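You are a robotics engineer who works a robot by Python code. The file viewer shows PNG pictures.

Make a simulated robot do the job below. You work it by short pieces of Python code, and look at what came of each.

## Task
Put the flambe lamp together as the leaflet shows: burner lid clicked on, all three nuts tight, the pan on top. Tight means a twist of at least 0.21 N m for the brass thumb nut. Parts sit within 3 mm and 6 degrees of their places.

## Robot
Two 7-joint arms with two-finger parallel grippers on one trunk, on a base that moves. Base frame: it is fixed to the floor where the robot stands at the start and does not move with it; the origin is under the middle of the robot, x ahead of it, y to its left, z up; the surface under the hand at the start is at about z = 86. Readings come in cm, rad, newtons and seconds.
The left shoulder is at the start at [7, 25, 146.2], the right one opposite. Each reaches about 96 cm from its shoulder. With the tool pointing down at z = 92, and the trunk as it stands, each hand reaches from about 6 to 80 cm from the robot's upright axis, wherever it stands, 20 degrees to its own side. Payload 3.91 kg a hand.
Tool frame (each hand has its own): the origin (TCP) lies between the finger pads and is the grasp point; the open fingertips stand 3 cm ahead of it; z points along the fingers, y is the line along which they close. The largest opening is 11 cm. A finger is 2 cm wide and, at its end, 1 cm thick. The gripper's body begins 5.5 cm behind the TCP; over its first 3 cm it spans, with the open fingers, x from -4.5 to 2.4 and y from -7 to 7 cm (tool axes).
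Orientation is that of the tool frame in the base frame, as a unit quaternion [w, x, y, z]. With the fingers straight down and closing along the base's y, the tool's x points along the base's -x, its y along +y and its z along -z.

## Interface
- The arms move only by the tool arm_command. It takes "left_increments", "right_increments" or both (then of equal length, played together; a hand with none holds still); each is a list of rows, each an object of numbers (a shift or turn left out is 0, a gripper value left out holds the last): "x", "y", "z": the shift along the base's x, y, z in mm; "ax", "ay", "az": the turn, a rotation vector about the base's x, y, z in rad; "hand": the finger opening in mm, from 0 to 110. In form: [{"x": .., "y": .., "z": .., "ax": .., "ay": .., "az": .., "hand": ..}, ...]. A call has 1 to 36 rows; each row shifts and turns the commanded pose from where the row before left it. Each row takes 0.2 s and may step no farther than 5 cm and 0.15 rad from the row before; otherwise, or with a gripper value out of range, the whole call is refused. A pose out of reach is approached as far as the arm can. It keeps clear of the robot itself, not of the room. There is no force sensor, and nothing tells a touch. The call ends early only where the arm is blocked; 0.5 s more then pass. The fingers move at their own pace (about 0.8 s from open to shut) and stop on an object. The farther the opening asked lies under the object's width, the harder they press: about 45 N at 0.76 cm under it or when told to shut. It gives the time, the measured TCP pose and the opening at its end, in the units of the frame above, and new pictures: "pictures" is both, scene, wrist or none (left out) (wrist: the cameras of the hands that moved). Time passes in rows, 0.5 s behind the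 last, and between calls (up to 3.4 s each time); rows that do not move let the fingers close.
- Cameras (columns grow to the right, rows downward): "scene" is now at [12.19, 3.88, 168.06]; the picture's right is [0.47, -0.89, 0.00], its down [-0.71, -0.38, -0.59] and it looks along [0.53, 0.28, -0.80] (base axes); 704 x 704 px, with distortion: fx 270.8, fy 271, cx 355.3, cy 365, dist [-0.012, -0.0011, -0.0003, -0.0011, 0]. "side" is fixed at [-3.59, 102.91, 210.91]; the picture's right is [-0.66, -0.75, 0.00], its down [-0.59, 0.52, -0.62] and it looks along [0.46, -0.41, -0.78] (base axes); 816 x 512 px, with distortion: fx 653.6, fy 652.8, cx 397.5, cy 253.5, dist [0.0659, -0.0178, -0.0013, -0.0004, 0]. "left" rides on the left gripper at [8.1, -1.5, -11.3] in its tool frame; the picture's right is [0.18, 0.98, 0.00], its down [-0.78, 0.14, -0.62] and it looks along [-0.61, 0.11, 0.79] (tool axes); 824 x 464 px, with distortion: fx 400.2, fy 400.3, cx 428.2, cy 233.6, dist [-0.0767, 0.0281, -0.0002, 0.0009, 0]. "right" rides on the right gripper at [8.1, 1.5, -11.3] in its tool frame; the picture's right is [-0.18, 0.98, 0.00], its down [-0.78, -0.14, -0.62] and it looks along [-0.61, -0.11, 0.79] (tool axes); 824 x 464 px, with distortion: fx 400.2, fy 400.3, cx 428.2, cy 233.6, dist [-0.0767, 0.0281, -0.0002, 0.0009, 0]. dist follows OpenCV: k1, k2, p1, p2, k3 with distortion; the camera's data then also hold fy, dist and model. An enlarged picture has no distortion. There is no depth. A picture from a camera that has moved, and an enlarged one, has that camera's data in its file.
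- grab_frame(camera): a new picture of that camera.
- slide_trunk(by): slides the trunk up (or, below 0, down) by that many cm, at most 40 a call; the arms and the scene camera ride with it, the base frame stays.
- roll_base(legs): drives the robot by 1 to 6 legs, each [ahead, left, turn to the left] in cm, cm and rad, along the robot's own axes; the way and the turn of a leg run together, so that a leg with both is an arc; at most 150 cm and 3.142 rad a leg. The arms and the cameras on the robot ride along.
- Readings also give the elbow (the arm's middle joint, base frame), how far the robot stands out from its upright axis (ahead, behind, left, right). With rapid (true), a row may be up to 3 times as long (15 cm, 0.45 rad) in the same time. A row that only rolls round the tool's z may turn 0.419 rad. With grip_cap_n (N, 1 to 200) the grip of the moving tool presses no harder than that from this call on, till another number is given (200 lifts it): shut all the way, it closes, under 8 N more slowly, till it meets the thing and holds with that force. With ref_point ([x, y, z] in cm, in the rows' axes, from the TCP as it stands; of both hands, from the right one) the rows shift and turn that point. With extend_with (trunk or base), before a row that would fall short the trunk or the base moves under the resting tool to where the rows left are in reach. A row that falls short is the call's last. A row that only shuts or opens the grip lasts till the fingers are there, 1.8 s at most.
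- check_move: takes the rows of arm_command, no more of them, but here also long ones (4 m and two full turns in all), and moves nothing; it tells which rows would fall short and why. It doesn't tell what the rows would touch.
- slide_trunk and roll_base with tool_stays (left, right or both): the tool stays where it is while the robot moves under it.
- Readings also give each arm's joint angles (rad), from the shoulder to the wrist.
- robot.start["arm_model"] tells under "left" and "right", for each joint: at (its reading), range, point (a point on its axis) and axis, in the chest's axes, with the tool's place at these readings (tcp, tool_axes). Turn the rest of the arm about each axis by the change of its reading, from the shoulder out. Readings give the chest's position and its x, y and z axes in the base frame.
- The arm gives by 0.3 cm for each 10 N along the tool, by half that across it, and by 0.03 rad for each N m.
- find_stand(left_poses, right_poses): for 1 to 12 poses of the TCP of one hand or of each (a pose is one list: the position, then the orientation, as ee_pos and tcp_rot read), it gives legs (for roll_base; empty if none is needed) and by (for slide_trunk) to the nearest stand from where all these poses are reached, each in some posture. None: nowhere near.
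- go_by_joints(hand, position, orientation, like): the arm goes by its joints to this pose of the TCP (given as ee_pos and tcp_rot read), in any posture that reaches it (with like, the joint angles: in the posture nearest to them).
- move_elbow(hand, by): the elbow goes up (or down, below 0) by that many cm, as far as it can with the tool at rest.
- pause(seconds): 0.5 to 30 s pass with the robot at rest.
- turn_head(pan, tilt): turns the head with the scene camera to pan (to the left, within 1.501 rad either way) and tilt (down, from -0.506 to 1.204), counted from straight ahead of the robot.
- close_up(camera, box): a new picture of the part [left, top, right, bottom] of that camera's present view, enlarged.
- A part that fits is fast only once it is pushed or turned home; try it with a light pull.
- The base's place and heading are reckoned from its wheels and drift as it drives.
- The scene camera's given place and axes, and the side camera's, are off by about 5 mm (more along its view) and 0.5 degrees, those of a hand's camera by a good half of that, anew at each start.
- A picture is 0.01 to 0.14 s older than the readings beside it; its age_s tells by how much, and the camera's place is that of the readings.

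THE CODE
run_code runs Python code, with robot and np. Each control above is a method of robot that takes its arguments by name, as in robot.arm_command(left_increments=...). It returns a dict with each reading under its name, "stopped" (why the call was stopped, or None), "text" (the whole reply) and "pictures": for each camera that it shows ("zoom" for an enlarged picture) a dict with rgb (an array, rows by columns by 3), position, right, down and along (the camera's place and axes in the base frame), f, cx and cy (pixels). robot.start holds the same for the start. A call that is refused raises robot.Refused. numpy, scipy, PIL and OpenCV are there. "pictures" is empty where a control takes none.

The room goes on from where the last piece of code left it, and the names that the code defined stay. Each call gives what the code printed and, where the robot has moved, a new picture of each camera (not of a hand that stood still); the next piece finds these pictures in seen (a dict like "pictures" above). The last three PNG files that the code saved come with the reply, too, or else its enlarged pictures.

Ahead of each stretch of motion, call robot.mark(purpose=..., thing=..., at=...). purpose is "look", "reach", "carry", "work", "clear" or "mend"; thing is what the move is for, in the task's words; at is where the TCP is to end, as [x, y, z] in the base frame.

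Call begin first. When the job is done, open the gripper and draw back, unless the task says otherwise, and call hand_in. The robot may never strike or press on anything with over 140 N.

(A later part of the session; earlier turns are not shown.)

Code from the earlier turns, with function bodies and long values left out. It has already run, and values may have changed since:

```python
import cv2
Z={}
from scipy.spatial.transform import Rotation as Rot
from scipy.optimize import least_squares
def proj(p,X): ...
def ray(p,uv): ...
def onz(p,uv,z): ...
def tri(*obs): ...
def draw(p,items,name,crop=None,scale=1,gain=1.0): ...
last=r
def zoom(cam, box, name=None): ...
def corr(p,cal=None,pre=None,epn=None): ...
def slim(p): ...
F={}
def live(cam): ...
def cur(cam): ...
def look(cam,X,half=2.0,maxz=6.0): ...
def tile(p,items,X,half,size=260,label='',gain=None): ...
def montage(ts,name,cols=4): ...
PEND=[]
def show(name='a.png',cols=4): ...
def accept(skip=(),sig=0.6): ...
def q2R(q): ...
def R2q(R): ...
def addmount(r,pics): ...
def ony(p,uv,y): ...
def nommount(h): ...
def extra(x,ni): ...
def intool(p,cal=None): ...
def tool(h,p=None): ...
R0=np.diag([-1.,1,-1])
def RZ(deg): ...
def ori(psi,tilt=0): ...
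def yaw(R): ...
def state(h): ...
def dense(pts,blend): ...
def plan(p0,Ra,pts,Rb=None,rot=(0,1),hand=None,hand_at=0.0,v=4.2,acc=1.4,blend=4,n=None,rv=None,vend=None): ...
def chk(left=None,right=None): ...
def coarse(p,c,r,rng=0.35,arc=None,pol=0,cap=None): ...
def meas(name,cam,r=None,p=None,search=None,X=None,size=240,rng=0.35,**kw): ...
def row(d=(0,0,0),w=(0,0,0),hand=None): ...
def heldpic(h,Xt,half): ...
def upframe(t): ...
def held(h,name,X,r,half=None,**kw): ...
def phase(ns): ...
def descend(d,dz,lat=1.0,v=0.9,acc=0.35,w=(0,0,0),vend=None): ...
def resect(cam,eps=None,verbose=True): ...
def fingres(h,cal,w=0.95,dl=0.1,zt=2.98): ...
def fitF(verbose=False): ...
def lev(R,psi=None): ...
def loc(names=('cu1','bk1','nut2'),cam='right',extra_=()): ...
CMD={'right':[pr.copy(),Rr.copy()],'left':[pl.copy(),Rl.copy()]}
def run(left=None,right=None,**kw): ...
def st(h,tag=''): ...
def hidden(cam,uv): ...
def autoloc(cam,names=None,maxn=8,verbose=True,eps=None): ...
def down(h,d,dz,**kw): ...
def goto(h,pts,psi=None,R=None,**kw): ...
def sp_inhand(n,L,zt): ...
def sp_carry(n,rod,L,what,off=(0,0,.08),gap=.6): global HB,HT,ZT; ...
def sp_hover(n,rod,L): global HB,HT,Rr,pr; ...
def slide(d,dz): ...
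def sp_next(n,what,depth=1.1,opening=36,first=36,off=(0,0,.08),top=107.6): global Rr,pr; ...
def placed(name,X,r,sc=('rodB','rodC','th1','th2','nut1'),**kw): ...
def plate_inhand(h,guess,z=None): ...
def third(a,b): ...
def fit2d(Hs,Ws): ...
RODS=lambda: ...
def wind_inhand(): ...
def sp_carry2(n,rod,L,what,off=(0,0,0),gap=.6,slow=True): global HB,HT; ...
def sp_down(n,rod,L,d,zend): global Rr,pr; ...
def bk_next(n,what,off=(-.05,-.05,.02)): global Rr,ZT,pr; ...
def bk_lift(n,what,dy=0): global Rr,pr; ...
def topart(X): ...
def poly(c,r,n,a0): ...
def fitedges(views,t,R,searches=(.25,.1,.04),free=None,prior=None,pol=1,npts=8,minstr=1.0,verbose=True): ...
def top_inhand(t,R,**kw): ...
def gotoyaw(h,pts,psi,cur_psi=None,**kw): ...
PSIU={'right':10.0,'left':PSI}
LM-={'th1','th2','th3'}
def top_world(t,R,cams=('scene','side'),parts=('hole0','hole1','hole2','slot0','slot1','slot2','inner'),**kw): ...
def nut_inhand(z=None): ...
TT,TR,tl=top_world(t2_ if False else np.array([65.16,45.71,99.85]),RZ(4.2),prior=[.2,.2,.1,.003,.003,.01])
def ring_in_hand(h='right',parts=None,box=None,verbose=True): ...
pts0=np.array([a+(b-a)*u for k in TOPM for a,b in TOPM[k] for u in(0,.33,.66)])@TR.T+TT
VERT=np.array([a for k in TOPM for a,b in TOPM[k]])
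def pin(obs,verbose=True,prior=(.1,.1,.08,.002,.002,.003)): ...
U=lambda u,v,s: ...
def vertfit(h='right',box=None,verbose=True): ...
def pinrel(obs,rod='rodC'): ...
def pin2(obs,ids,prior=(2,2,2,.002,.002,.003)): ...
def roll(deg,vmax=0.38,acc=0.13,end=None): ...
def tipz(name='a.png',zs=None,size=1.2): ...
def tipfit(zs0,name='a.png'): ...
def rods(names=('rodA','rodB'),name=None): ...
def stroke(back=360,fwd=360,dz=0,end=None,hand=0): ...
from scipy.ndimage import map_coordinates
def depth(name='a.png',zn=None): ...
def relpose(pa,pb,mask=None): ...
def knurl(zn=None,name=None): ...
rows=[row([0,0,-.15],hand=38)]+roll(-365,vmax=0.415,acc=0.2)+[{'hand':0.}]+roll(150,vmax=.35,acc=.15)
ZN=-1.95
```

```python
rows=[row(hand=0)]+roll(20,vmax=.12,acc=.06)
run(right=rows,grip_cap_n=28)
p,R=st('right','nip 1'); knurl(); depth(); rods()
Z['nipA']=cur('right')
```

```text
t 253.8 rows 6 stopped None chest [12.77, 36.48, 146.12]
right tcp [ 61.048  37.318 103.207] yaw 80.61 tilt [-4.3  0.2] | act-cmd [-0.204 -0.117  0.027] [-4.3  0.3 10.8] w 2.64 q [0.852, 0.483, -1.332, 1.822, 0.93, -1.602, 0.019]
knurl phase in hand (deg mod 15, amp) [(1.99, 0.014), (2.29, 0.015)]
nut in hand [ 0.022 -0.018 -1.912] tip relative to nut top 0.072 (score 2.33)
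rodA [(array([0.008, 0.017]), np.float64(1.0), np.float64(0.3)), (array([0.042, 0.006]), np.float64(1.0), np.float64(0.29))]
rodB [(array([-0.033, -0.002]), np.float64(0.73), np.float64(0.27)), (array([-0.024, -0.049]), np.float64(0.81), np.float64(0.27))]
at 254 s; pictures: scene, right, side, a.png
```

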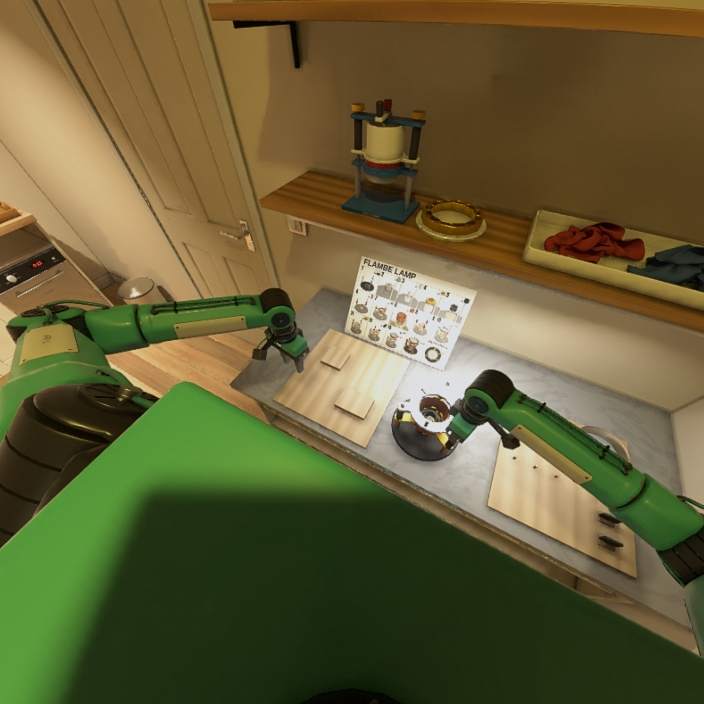

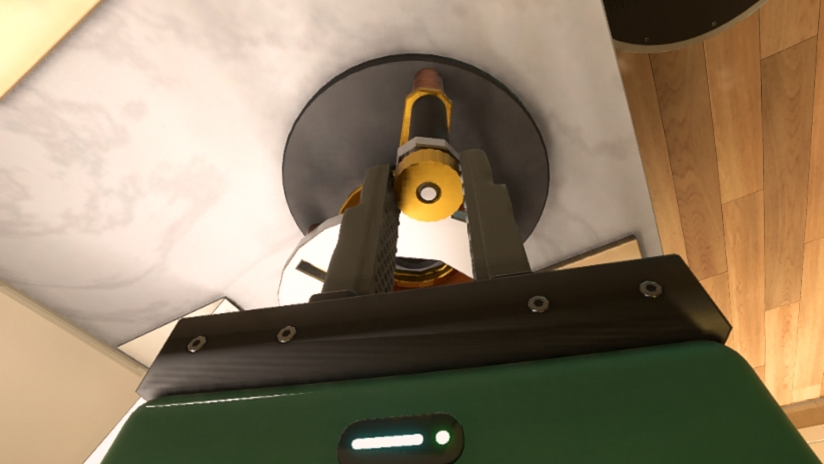

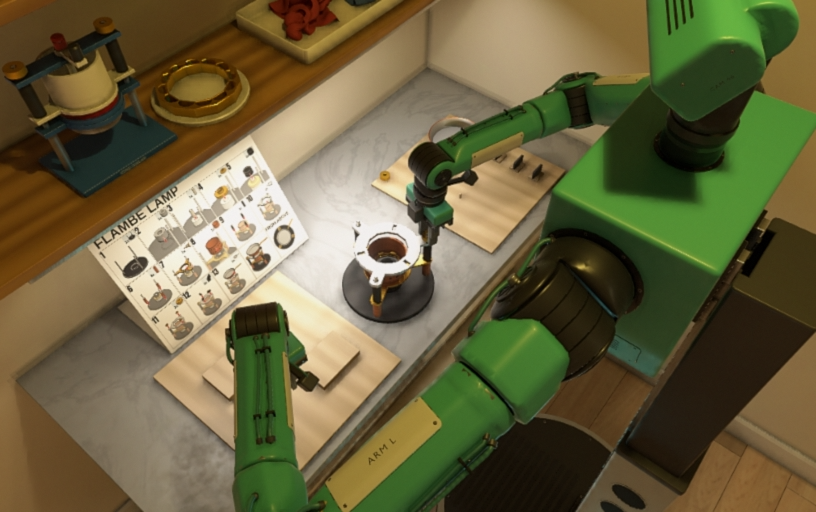

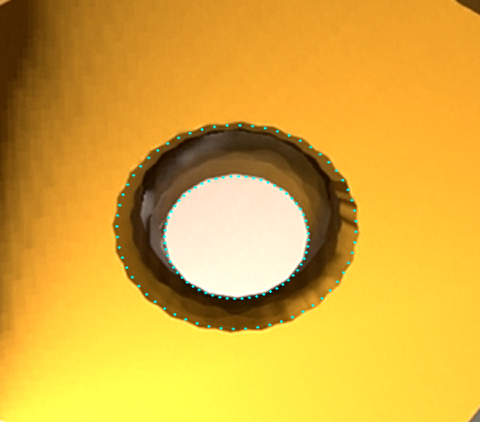

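```python
def flow_yaw(pa,pb,zc=85.9,dbg=None):
    """turn of the hand between two full hand pictures from marks on the counter, mrad (+ = anticlockwise)"""
    A=corr(pa); ga,gb=[cv2.cvtColor(q['rgb'],cv2.COLOR_RGB2GRAY) for q in(pa,pb)]
    hp=lambda g:np.clip((cv2.GaussianBlur(g.astype(np.float32),(0,0),1.2)-cv2.GaussianBlur(g.astype(np.float32),(0,0),10))*5+128,0,255).astype(np.uint8)
    ga,gb=hp(ga),hp(gb); H,W=ga.shape; pts=[];Xs=[]
    for v in range(20,H-20,14):
        for u in range(20,W-20,14):
            if hidden(pa['cam'],(u,v)) or hidden(pa['cam'],(u,v+22)) or (285<u<575 and v>125): continue
            X=onz(A,(u,v),zc); uu=.9866*X[0]+.163*X[1]
            if not 61<uu<100 or np.hypot(X[0]-65.1,X[1]-45.7)<15: continue
            if np.hypot(*(onz(A,(u,v),99.8)[:2]-[65.1,45.7]))<12 or np.hypot(*(onz(A,(u,v),93)[:2]-[65.1,45.7]))<12: continue
            pts.append((u,v));Xs.append(X)
    pts=np.array(pts,np.float32); Xs=np.array(Xs)
    q,ok,err=cv2.calcOpticalFlowPyrLK(ga,gb,pts.reshape(-1,1,2),None,winSize=(31,31),maxLevel=2); q=q.reshape(-1,2); ok=ok.ravel()>0
    p0,_=tool(pa['cam'])
    def res(x):
        Y=(Xs[ok]-p0-x[:3])@Rot.from_rotvec(x[3:]).as_matrix()+p0
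        return np.r_[(proj(A,Y)-q[ok]).ravel()/.3,x[:3]/.1,x[3:5]/.003]
    s=least_squares(res,np.zeros(6),loss='cauchy',x_scale=[.1]*3+[.001]*3)
    print('hand moved',s.x[:3],'turned (mrad)',(s.x[3:]*1000).round(1),'n',ok.sum(),'median res px %.2f'%(np.median(np.abs(res(s.x)[:-5]))*.3)); return s.x
run(right=[{'hand':44.}])
p,R=st('right','released'); x=flow_yaw(Z['nipA'],cur('right')); knurl()
```

```text
t 254.3 rows 1 stopped None chest [12.81, 36.52, 146.11]
right tcp [ 61.009  37.46  102.959] yaw 79.96 tilt [1.3 0.8] | act-cmd [-0.243  0.025 -0.221] [ 1.3  0.8 -0.6] w 4.47 q [0.846, 0.485, -1.33, 1.826, 0.929, -1.597, 0.03]
hand moved [-0.008  0.034 -0.082] turned (mrad) [  6.1   0.4 -22.4] n 257 median res px 0.15
knurl phase in hand (deg mod 15, amp) [(2.99, 0.013), (3.14, 0.013)]
at 254 s; pictures: scene, right, side, 1000_zoom.png
```

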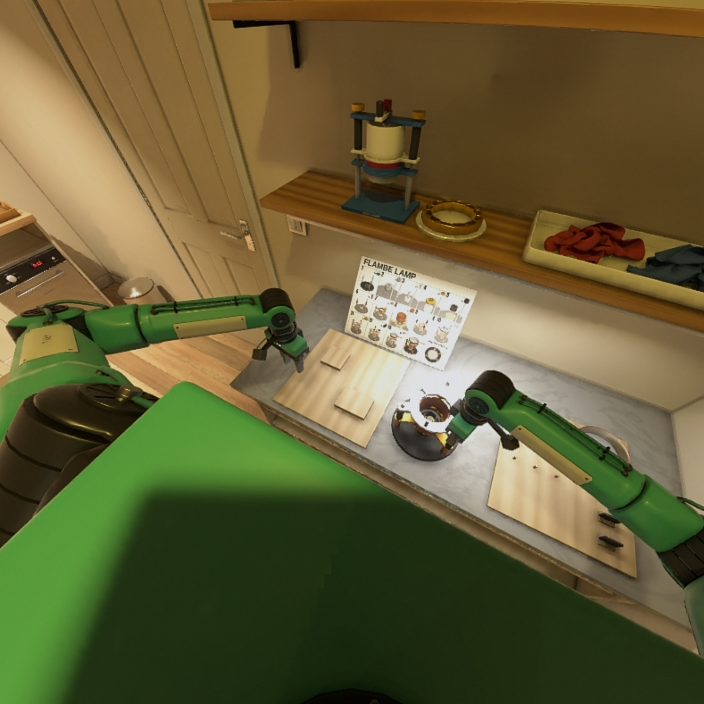

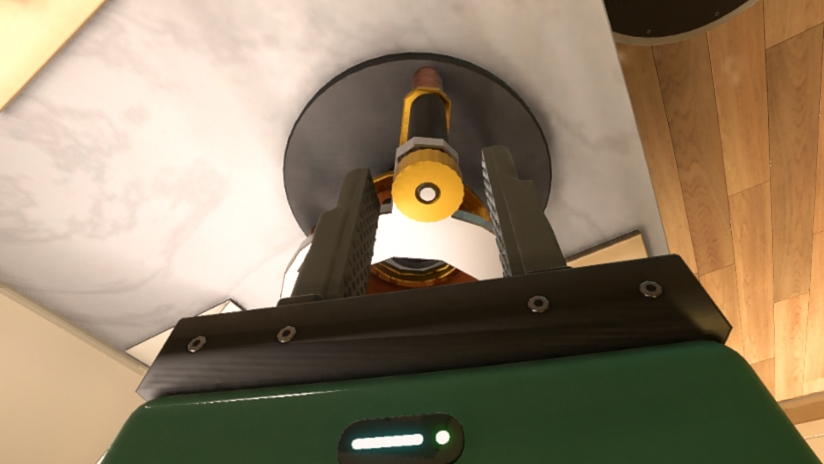

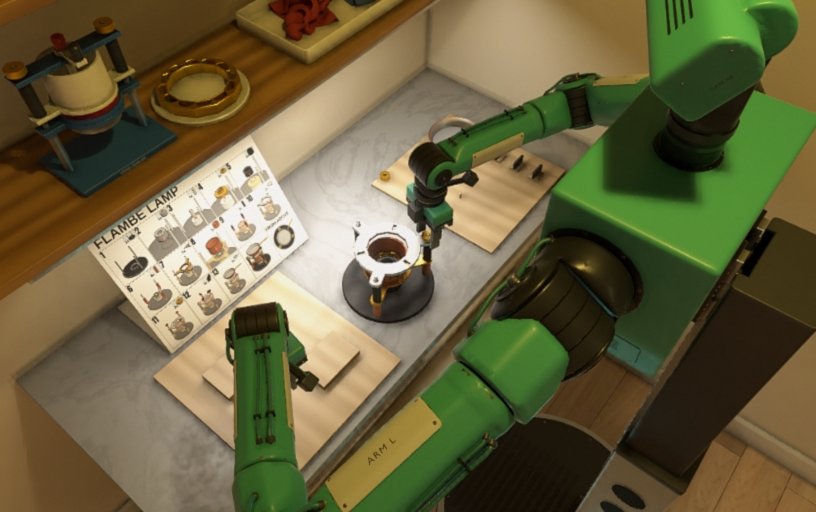

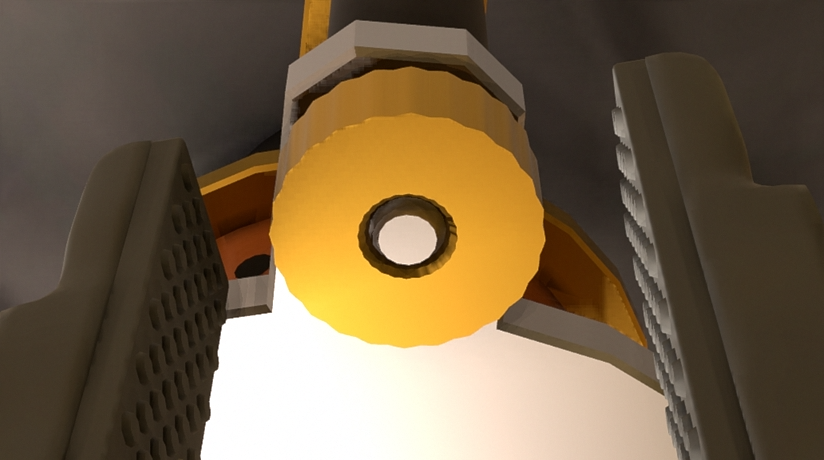

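```python
sc,sd=corr(cur('scene')),corr(cur('side'))
for a,b in(((447,368),(310,246)),((477,290),(253,134)),((362,257),(89,244))): print('leaflet',tri((sc,a),(sd,b)))
N=F['nut2']; B=F['rodB']; A=F['rodA']
ps=dict(PSIU)
rows=gotoyaw('right',[[61.25,37.4,106.5],[72,29.5,105.5],[N[0]+.1,N[1]+.05,99.5],[N[0]+.1,N[1]+.05,92.5]],215,blend=4,vend=(1.5,1.0),rot=(0.05,.88))
P=CMD['right'][0]+np.cumsum([[q['x'],q['y'],q['z']] for q in rows],0)/10; print(P)
r=chk(right=rows)
# test the whole later way with long rows
def longrows(p0,psi0,steps):
    out=[];p=np.array(p0,float);s=psi0
    for q,psi in steps:
        q=np.array(q,float); n=max(1,int(np.ceil(abs(psi-s)/60)))
        for i in range(n): out.append(row((q-p)/n,[0,0,np.radians(psi-s)/n]))
        p,s=q,psi
    return out
for nm,T in(('B',B),('A',A)):
  for hi,lo in((250,-110),(262,-125),(275,-100)):
    rr=longrows(CMD['right'][0],ps['right'],[([T[0],T[1],107],hi),([T[0],T[1],103.3],hi),([T[0],T[1],103.3],lo)])
    print(nm,hi,lo,end=' '); chk(right=rr)
PSIU.update(ps)
```

```text
leaflet (array([90.123, 51.127, 84.302]), [1.88, 1.88])
leaflet (array([100.847,  53.934, 113.871]), [0.44, 0.44])
leaflet (array([ 95.65 ,  94.656, 112.46 ]), [0.05, 0.05])
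[[ 61.256  37.424 103.909]
 [ 61.757  37.038 105.474]
 [ 63.185  35.98  106.179]
 [ 64.777  34.808 106.172]
 [ 66.195  33.766 106.04 ]
 [ 67.506  32.803 105.918]
 [ 68.745  31.892 105.803]
 [ 69.935  31.022 105.648]
 [ 71.089  30.19  105.405]
 [ 72.213  29.388 105.078]
 [ 73.316  28.612 104.668]
 [ 74.402  27.857 104.172]
 [ 75.481  27.117 103.599]
 [ 76.579  26.366 103.   ]
 [ 77.712  25.59  102.381]
 [ 78.899  24.777 101.733]
 [ 80.163  23.912 101.031]
 [ 81.436  23.04  100.025]
 [ 82.489  22.319  98.346]
 [ 82.966  21.993  96.122]
 [ 82.988  21.978  94.178]
 [ 82.988  21.978  93.163]
 [ 82.988  21.978  92.5  ]]
23 every row is in reach
B 250 -110 10 every row is in reach
B 262 -125 12 right hand would fall short: row 12 (row 12: the arm would meet the robot's body; short by 0.0 cm and 0.209 rad; another posture of the arm reaches the last pose; with extend_with the robot looks for a place from which the rows are in reach)
B 275 -100 12 right hand would fall short: row 4, 5 (row 4: joint 7 at its end (1 is at the shoulder); short by 0.3 cm and 0.052 rad; another posture of the arm reaches the last pose; with extend_with the robot looks for a place from which the rows are in reach)
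A 250 -110 10 right hand would fall short: row 4 (row 4: joint 7 at its end (1 is at the shoulder); short by 3.4 cm and 0.035 rad; another posture of the arm reaches the last pose; with extend_with the robot looks for a place from which the rows are in reach)
A 262 -125 12 right hand would fall short: row 4, 5, 6 (row 4: joint 7 at its end (1 is at the shoulder); short by 1.2 cm and 0.244 rad; another posture of the arm reaches the last pose; with extend_with the robot looks for a place from which the rows are in reach)
A 275 -100 12 right hand would fall short: row 4, 5, 6 (row 4: joint 7 at its end (1 is at the shoulder); short by 2.0 cm and 0.436 rad; another posture of the arm reaches the last pose; with extend_with the robot looks for a place from which the rows are in reach)
at 254 s; pictures: scene, side
```

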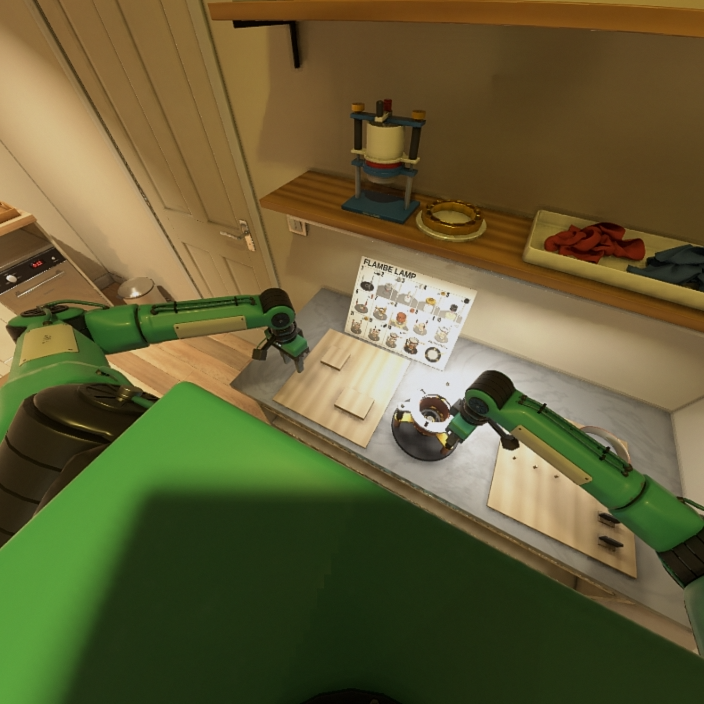

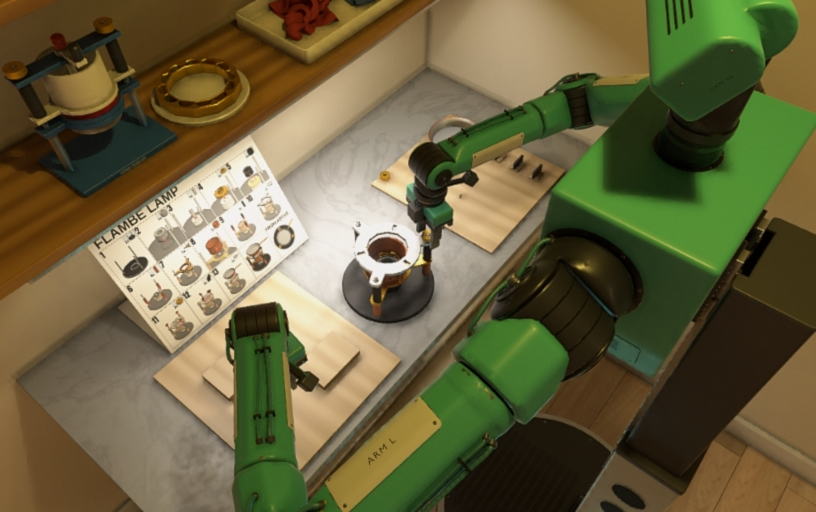

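```python
robot.mark(purpose='reach',thing='second brass thumb nut',at=[N[0],N[1],90.0])
rows=gotoyaw('right',[[61.25,37.4,106.8],[72,29.5,105.5],[N[0]+.1,N[1]+.05,99.5],[N[0]+.1,N[1]+.05,92.5]],205,blend=4,vend=(1.5,1.0),rot=(0.03,.88))
r=chk(right=rows); run(right=rows,grip_cap_n=200)
p,R=st('right','nut2 hover')
PEND.clear(); Xh=R0@R.T@(N-p); print('expected in hand',Xh)
f=held('right','nut',Xh,1.4,size=400); show('a.png',1); PEND.clear()
```

```text
22 every row is in reach
t 259.0 rows 22 stopped None chest [12.87, 36.47, 146.03]
right tcp [82.973 21.932 92.431] yaw -154.94 tilt [-6.7  7. ] | act-cmd [-0.015 -0.046 -0.069] [-6.7  7.   1.1] w 4.47 q [1.025, 0.513, -1.52, 1.035, 1.255, -1.152, -2.827]
expected in hand [ 0.04  -0.045 -4.207]
0 nut right d [0.093 0.024] r 1.390 rms 0.67 frac 0.78 px/cm 94
    at given z [ 0.133 -0.021 -4.207]  by radius [ 0.192 -0.032 -4.317]
at 259 s; pictures: scene, right, side, a.png
```

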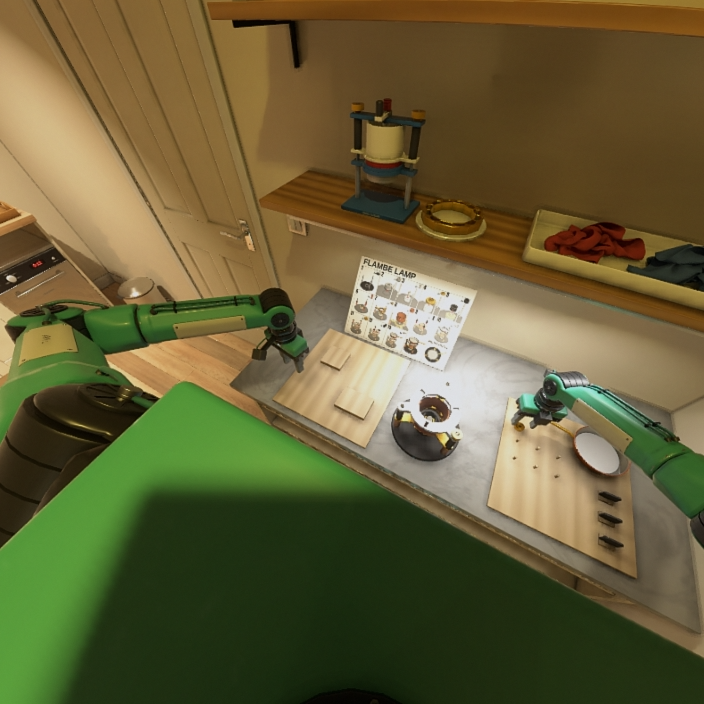

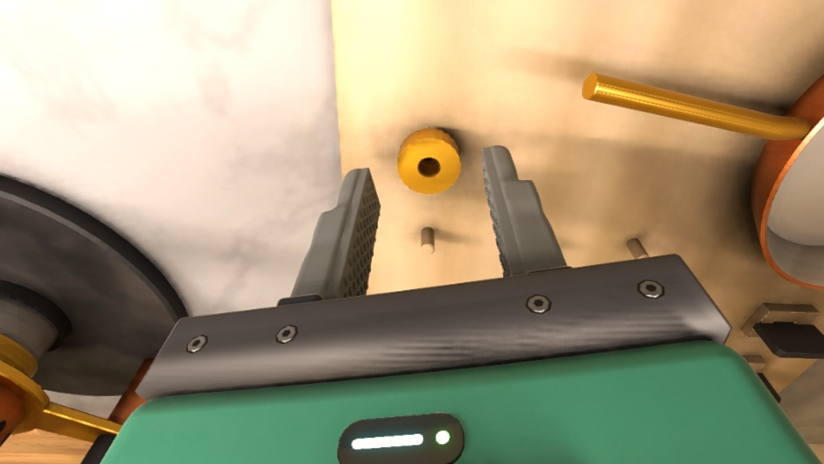

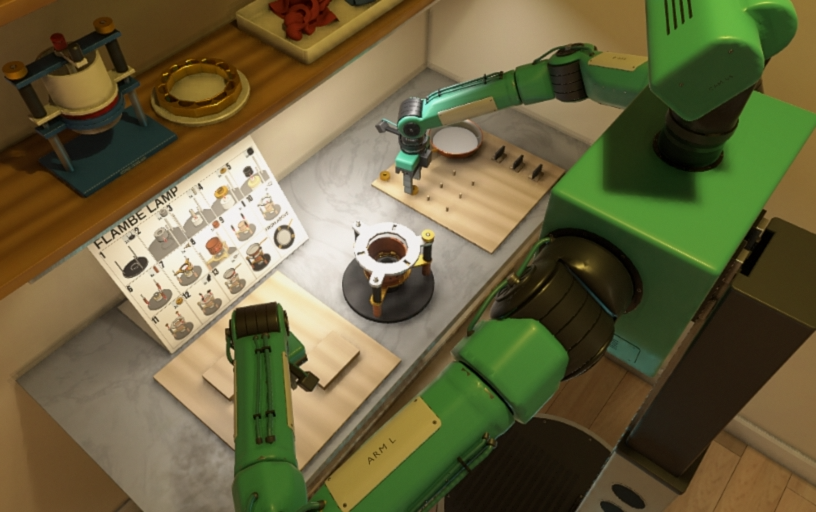

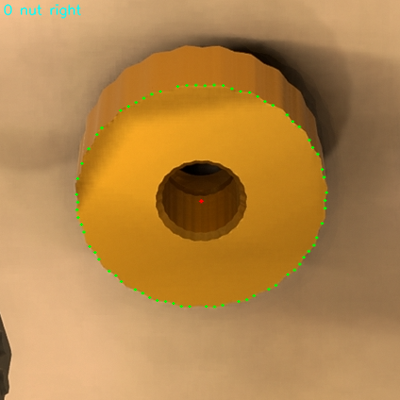

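```python
Z['pan_r1']=corr(zoom('right',[560,40,824,300])); Z['pan_r1f']=corr(cur('right'))
d=R@R0@np.array([0.17,-0.03,0]); d[2]=0
rows=descend(d,2.45,lat=1.2)+[row(),{'hand':0.}]
run(right=rows)
p,R=st('right','nut2 grip')
ZN=-1.84
f,t=nut_inhand(); montage(t,'a.png',1)
Z['pan_r2']=corr(zoom('right',[560,40,824,300])); Z['pan_r2f']=corr(cur('right'))
```

```text
t 261.3 rows 8 stopped None chest [12.86, 36.46, 146.03]
right tcp [82.681 21.849 90.016] yaw -154.81 tilt [-4.4  3.1] | act-cmd [-0.14  -0.084 -0.034] [-4.4  3.1  3.4] w 2.69 q [0.993, 0.487, -1.517, 0.981, 1.246, -1.114, -2.848]
0 nut right d [-0.059 -0.014] r 1.402 rms 0.71 frac 0.73 px/cm 96
    at given z [-0.059 -0.014 -1.84 ]  by radius [-0.069 -0.012 -1.823]
at 261 s; pictures: scene, right, side, a.png
```

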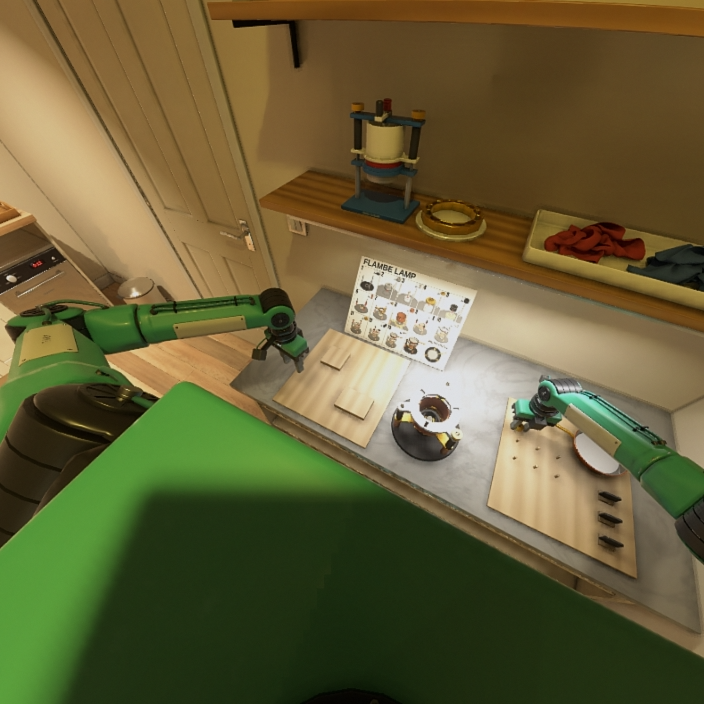

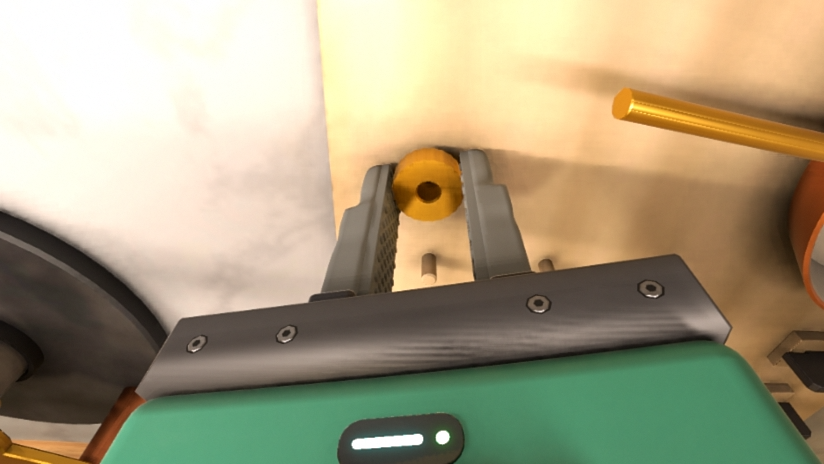

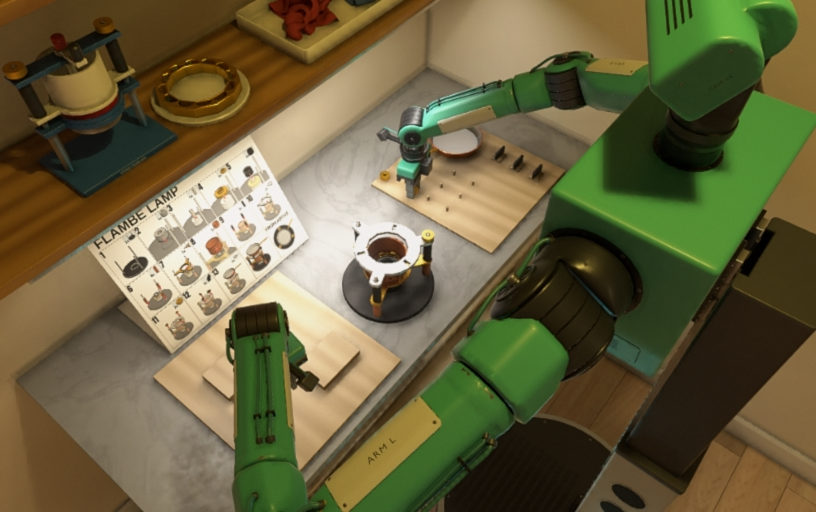

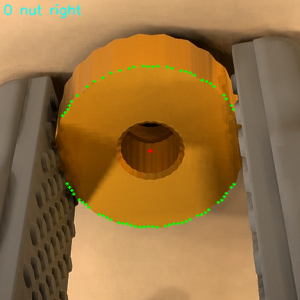

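```python
LM.discard('nut2'); LM.discard('rodC')
robot.mark(purpose='carry',thing='second brass thumb nut',at=[B[0],B[1],103.5])
nh=np.array([-.06,-.014,0]); off=-RZ(264)@nh
tgt=np.array([B[0]+.13,B[1]+.02,0])+off
rows=gotoyaw('right',[[82.3,22.3,99],[73,34,107],[tgt[0],tgt[1],107],[tgt[0],tgt[1],105.25]],264,blend=4,v=3.4,acc=0.9,vend=(1.2,0.8),rot=(0.15,.92))
P=CMD['right'][0]+np.cumsum([[q['x'],q['y'],q['z']] for q in rows],0)/10; print(P[::2])
r=chk(right=rows)
if 'every row' in r['text']:
    run(right=rows)
    p,R=st('right','nut2 over B')
    f,t=nut_inhand()
    pic2=corr(zoom('right',[330,80,530,192]))
    draw(pic2,[pts0,(B-[0,0,1.57],0.4),(B,0.3)],'a.png',scale=1.4,gain=1.2)
    ps=look('side',B+[0,0,1],3.5); pc=look('scene',B+[0,0,1],3.5); nt=p+R@R0@f['c']
    montage([tile(q,[(nt,1.4),(B,.3)],B+[0,0,1],3,500) for q in(ps,pc)],'b.png',2)
```

```text
[[ 82.793  21.953  90.543]
 [ 82.58   22.103  94.188]
 [ 80.96   23.992  99.968]
 [ 77.305  28.584 103.297]
 [ 73.565  33.361 106.25 ]
 [ 69.753  38.846 107.   ]
 [ 65.991  44.459 107.   ]
 [ 62.35   49.893 107.   ]
 [ 60.322  52.919 106.383]
 [ 60.065  53.303 105.25 ]]
19 every row is in reach
t 265.6 rows 19 stopped None chest [12.84, 36.52, 146.2]
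right tcp [ 59.881  53.476 105.19 ] yaw -95.81 tilt [-2.8 -1.4] | act-cmd [-0.184  0.173 -0.06 ] [-2.8 -1.4  3.4] w 2.69 q [1.162, 0.113, -1.653, 1.536, 1.162, -1.44, -2.967]
0 nut right d [-0.055 -0.017] r 1.400 rms 0.70 frac 0.78 px/cm 96
    at given z [-0.055 -0.017 -1.84 ]  by radius [-0.056 -0.017 -1.839]
at 266 s; pictures: scene, right, side, a.png, b.png
```

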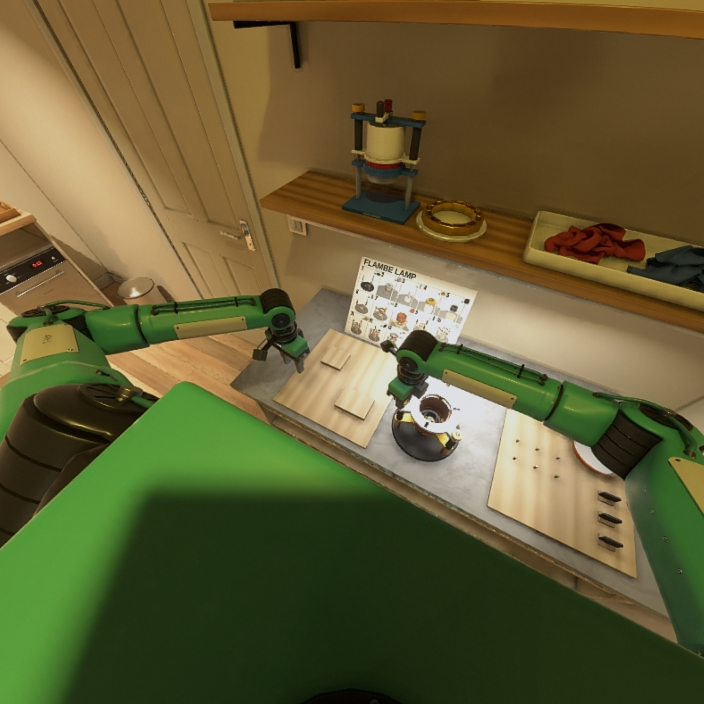

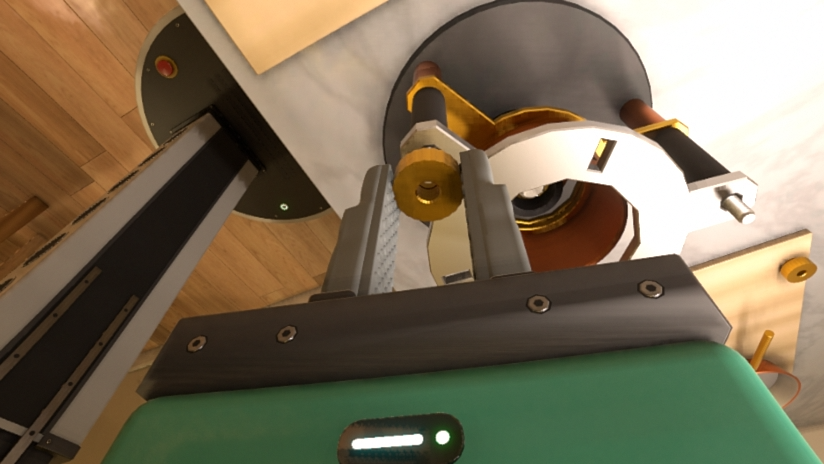

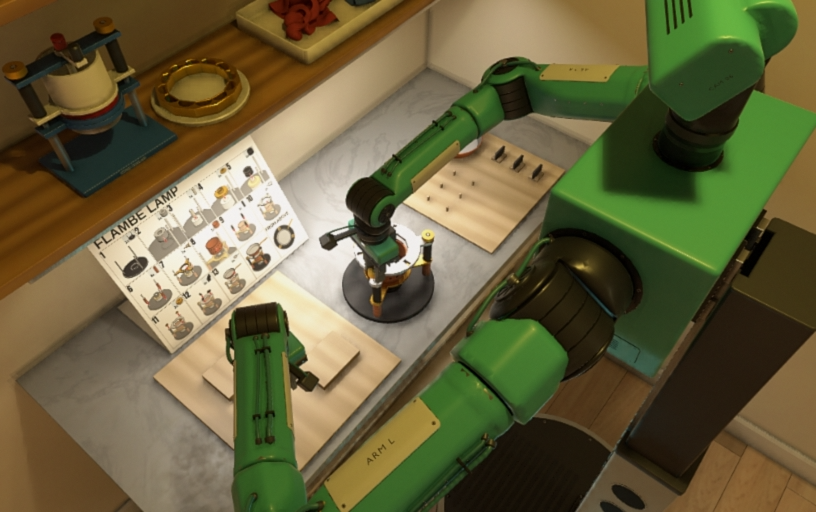

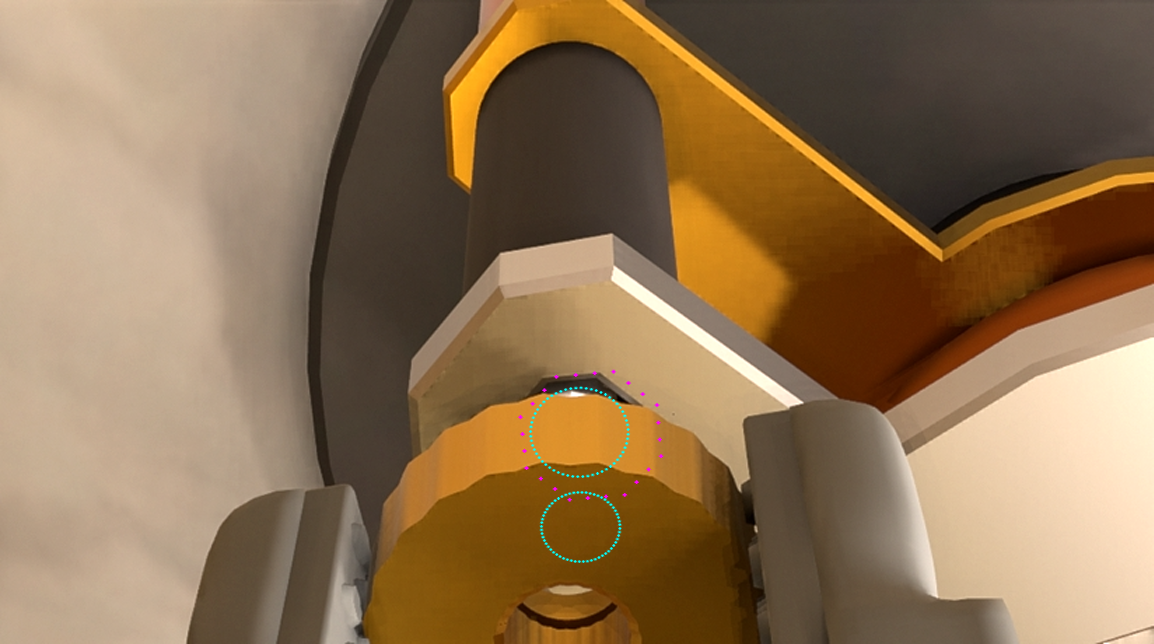

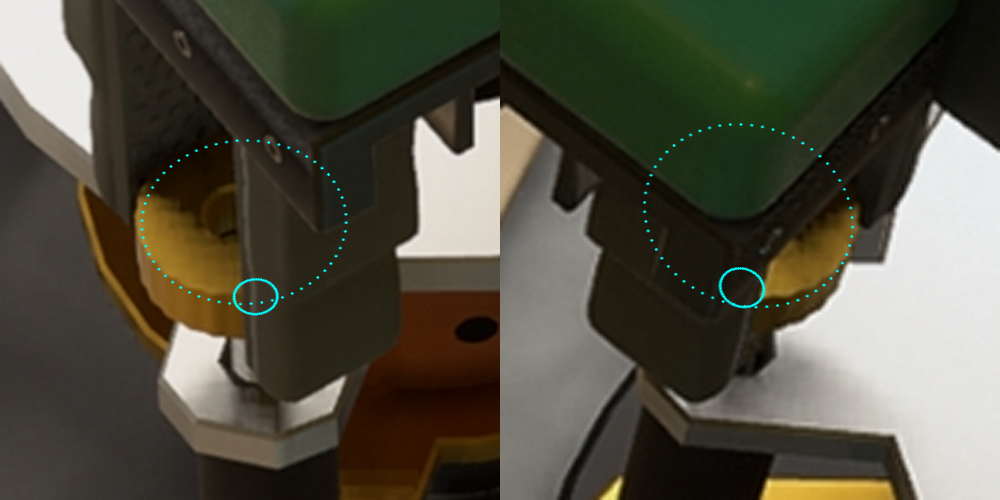

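```python
pic=corr(zoom('right',[470,100,780,274])); draw(pic,[pts0,(A,.3)],'a.png',scale=1.5)
PEND.clear()
f1=meas('nut','side',r=1.4,X=nt,arc=[(-60,5)],fixr=True,size=400,rng=0.25)
f2=meas('nut','scene',r=1.4,X=nt,arc=[(10,75)],fixr=True,size=400,rng=0.25)
f3=meas('rodA','right',size=400,pol=0)
show('b.png',3); PEND.clear(); print(nt, B)
```

```text
0 nut side d [ 0.167 -0.021] r 1.400 rms 0.21 frac 0.96 px/cm 29
1 nut scene d [-0.37  -0.098] r 1.400 rms 0.26 frac 0.92 px/cm 21
2 rodA right d [-0.132  0.157] r 0.295 rms 0.13 frac 1.00 px/cm 89
[ 59.872  53.527 103.35 ] [ 59.927  53.344 101.398]
at 266 s; pictures: a.png, b.png
```

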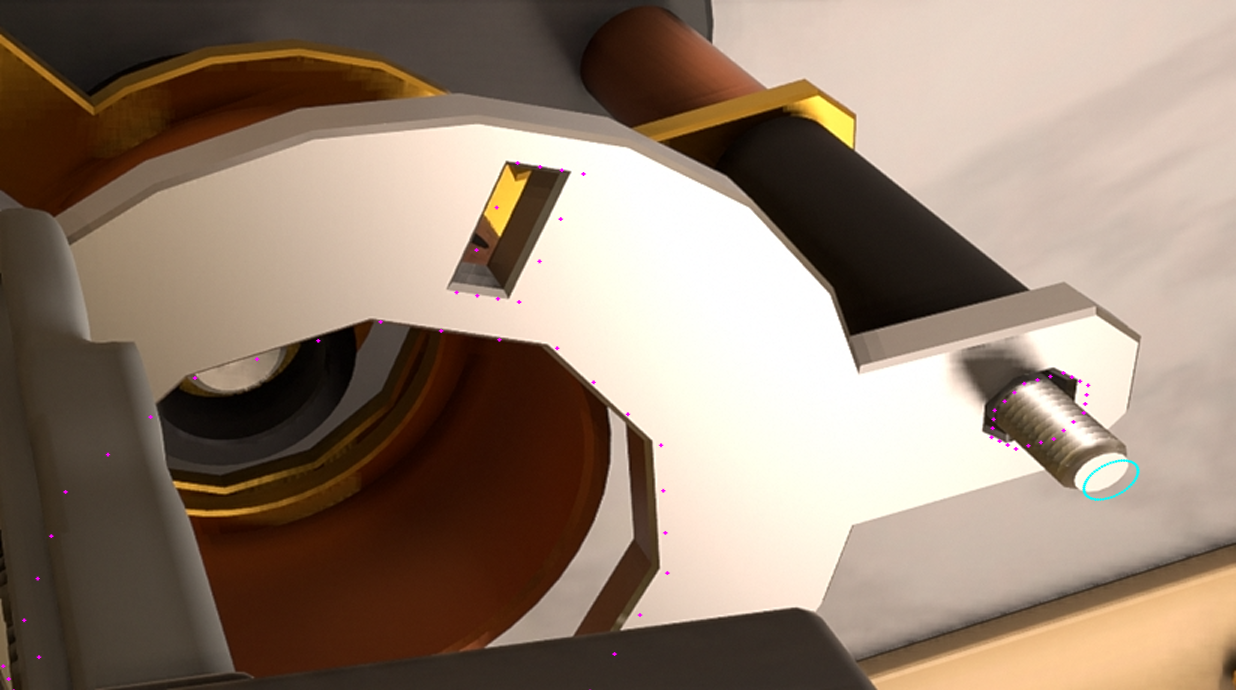

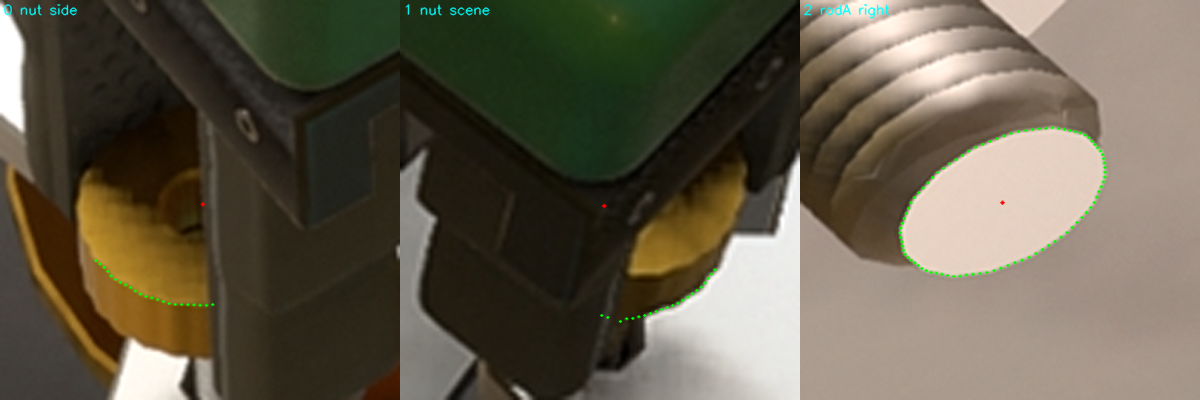

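```python
obs=[(pic,U(*q,1.5)) for q in[(507,161),(571,172),(509,298),(446,289),(373,319),(548,345),(652,441),(660,569),(1058,368),(983,432)]]+[(pic2,U(*q,1.4)) for q in[(542,379),(601,373)]]
def pinm(obs,shift,**kw):
    """match with a first guess of the shift"""
    global TT
    T0=TT.copy(); ids=[np.argmin(np.linalg.norm(proj(pc,VERT@TR.T+TT+shift)-uv,axis=1)) for pc,uv in obs]
    def res(x):
        Rx=Rot.from_rotvec(x[3:]).as_matrix()@TR; out=[]
        for (pc,uv),i in zip(obs,ids):
            W=Rx@VERT[i]+TT+x[:3]; s=pc['f']/np.linalg.norm(W-pc['position']); out+=list((proj(pc,W)[0]-uv)/s/0.02)
        return np.r_[out,x/np.array([.15,.15,.1,.002,.002,.003])]
    s=least_squares(res,np.r_[shift,0,0,0],loss='soft_l1',x_scale=[.1]*3+[.001]*3)
    print('pin',s.x[:3],s.x[3:]*1000,'res(mm)',(res(s.x)[:-6]*.2).round(1))
    return TT+s.x[:3],Rot.from_rotvec(s.x[3:]).as_matrix()@TR
t,Rr=pinm(obs,np.array([-.13,.1,0]))
rodw=t+Rr@(TR.T@(B-TT)); rh=R0@R.T@(rodw-p); print('rod in hand',rh,'nut',f['c'])
dd=R@R0@(rh-f['c']*[1,1,0]); print('needed shift',rodw[:2]-(p+R@R0@(f['c']+[0,0,-1.5]))[:2],' by side cam',B[:2]-f1['c'][:2])
```

```text
pin [-0.072  0.019 -0.057] [ 0.296 -0.189  4.934] res(mm) [-0.1 -0.1  0.2 -0.1  0.   0.1  0.1  0.1 -0.2  0.1 -0.   0.   0.1  0.1  0.1  0.  -0.6 -0.1  0.1  0.   0.1 -0.1 -0.1 -0.1]
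rod in hand [ 0.135 -0.056 -3.849] nut [-0.055 -0.017 -1.84 ]
needed shift [-0.057 -0.187]  by side cam [-0.112 -0.162]
at 266 s; pictures: none, as the robot has not moved
```

```python
rows=descend([-.075,-.175,0],1.75,lat=0.35,v=0.4,acc=0.15)
print([(q['x'],q['y'],q['z']) for q in rows])
run(right=rows)
p,R=st('right','nut2 on B'); ZN=-1.84; depth(); knurl()
```

```text
[(-0.39399, -0.91931, -1.08861), (-0.35577, -0.83013, -2.34894), (-0.00024, -0.00056, -3.47912), (0.0, 0.0, -3.66667), (0.0, 0.0, -3.47912), (0.0, 0.0, -2.34894), (0.0, 0.0, -1.08861)]
t 267.1 rows 7 stopped None chest [12.85, 36.51, 146.2]
right tcp [ 59.844  53.125 103.632] yaw -95.84 tilt [-3.9 -4.6] | act-cmd [-0.146 -0.004  0.132] [-3.9 -4.6  3. ] w 2.69 q [1.143, 0.113, -1.667, 1.518, 1.141, -1.417, -2.972]
nut in hand [-0.049 -0.023 -1.864] tip relative to nut top -0.452 (score 0.98)
knurl phase in hand (deg mod 15, amp) [(11.57, 0.014), (11.12, 0.013)]
at 267 s; pictures: scene, right, side, a.png
```

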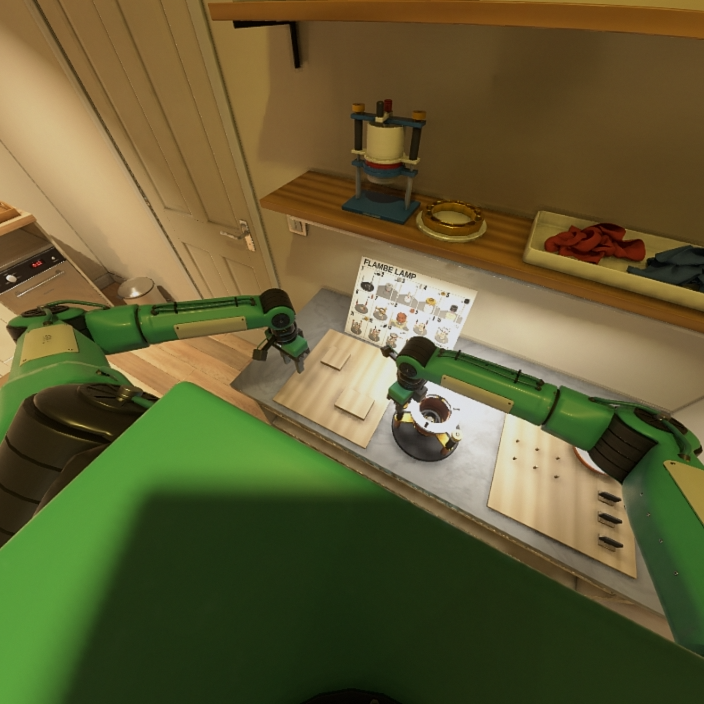

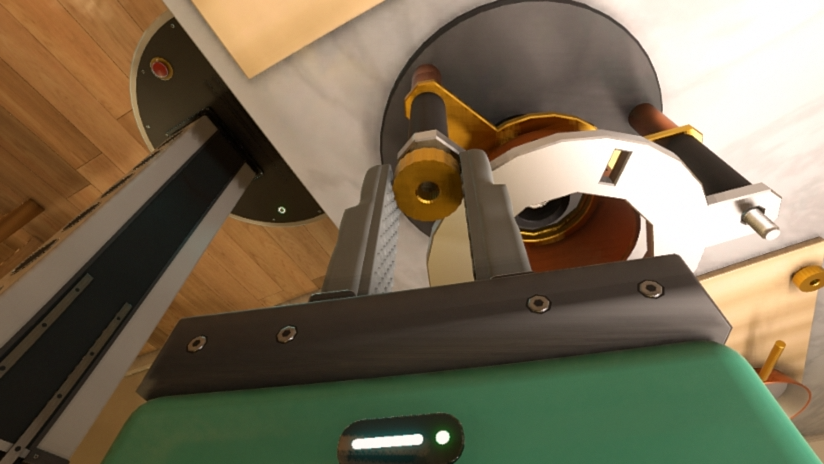

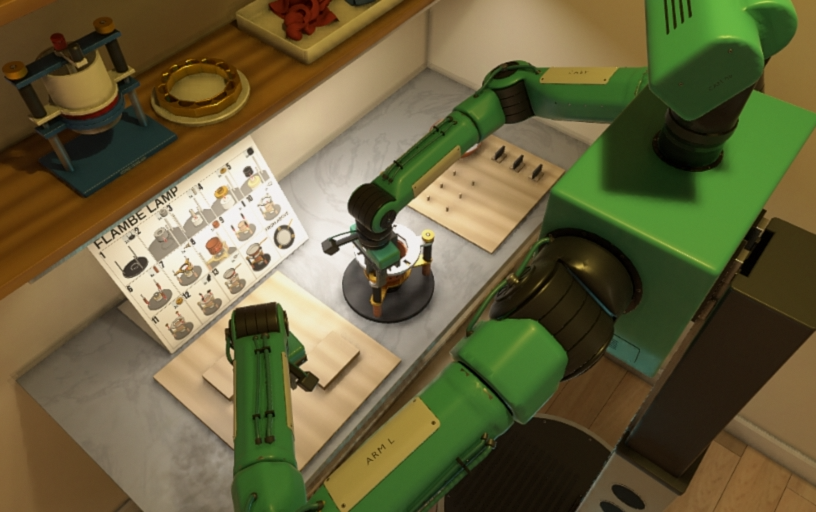

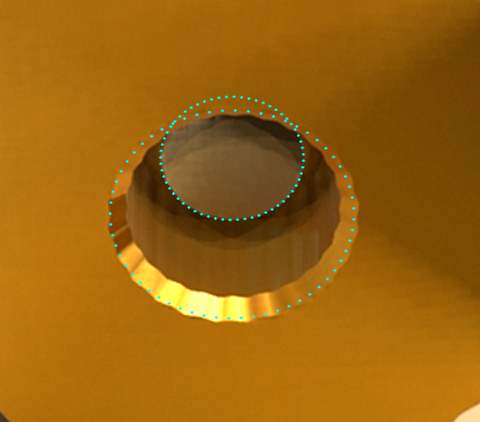

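```python
robot.mark(purpose='work',thing='second brass thumb nut',at=[B[0],B[1],103.3])
rows=[row([0,0,-.08])]+roll(374,vmax=0.41,acc=0.16)
r=chk(right=rows)
if 'every row' in r['text']:
    run(right=rows); p,R=st('right','B stroke 1'); depth(); knurl(); print([l for l in last['text'].split('\n') if 'allow' in l or 'elbow' in l])
```

```text
20 every row is in reach
t 271.5 rows 20 stopped None chest [12.82, 36.64, 146.11]
right tcp [ 59.824  53.092 103.464] yaw -110.00 tilt [-2.3 -0.9] | act-cmd [-0.166 -0.036  0.044] [-2.3 -0.9  0.1] w 2.69 q [0.435, -0.168, -0.749, 1.517, 0.187, -1.941, 2.908]
nut in hand [-0.054 -0.017 -1.858] tip relative to nut top -0.316 (score 1.24)
knurl phase in hand (deg mod 15, amp) [(11.19, 0.013), (11.22, 0.014)]
['left_elbow: [16.42, 100.16, 134.32]', 'right_elbow: [39.79, 23.79, 111.25]', "right joints allow a turn about the tool's z of: [0.0, -6.283]"]
at 272 s; pictures: scene, right, side, a.png
```

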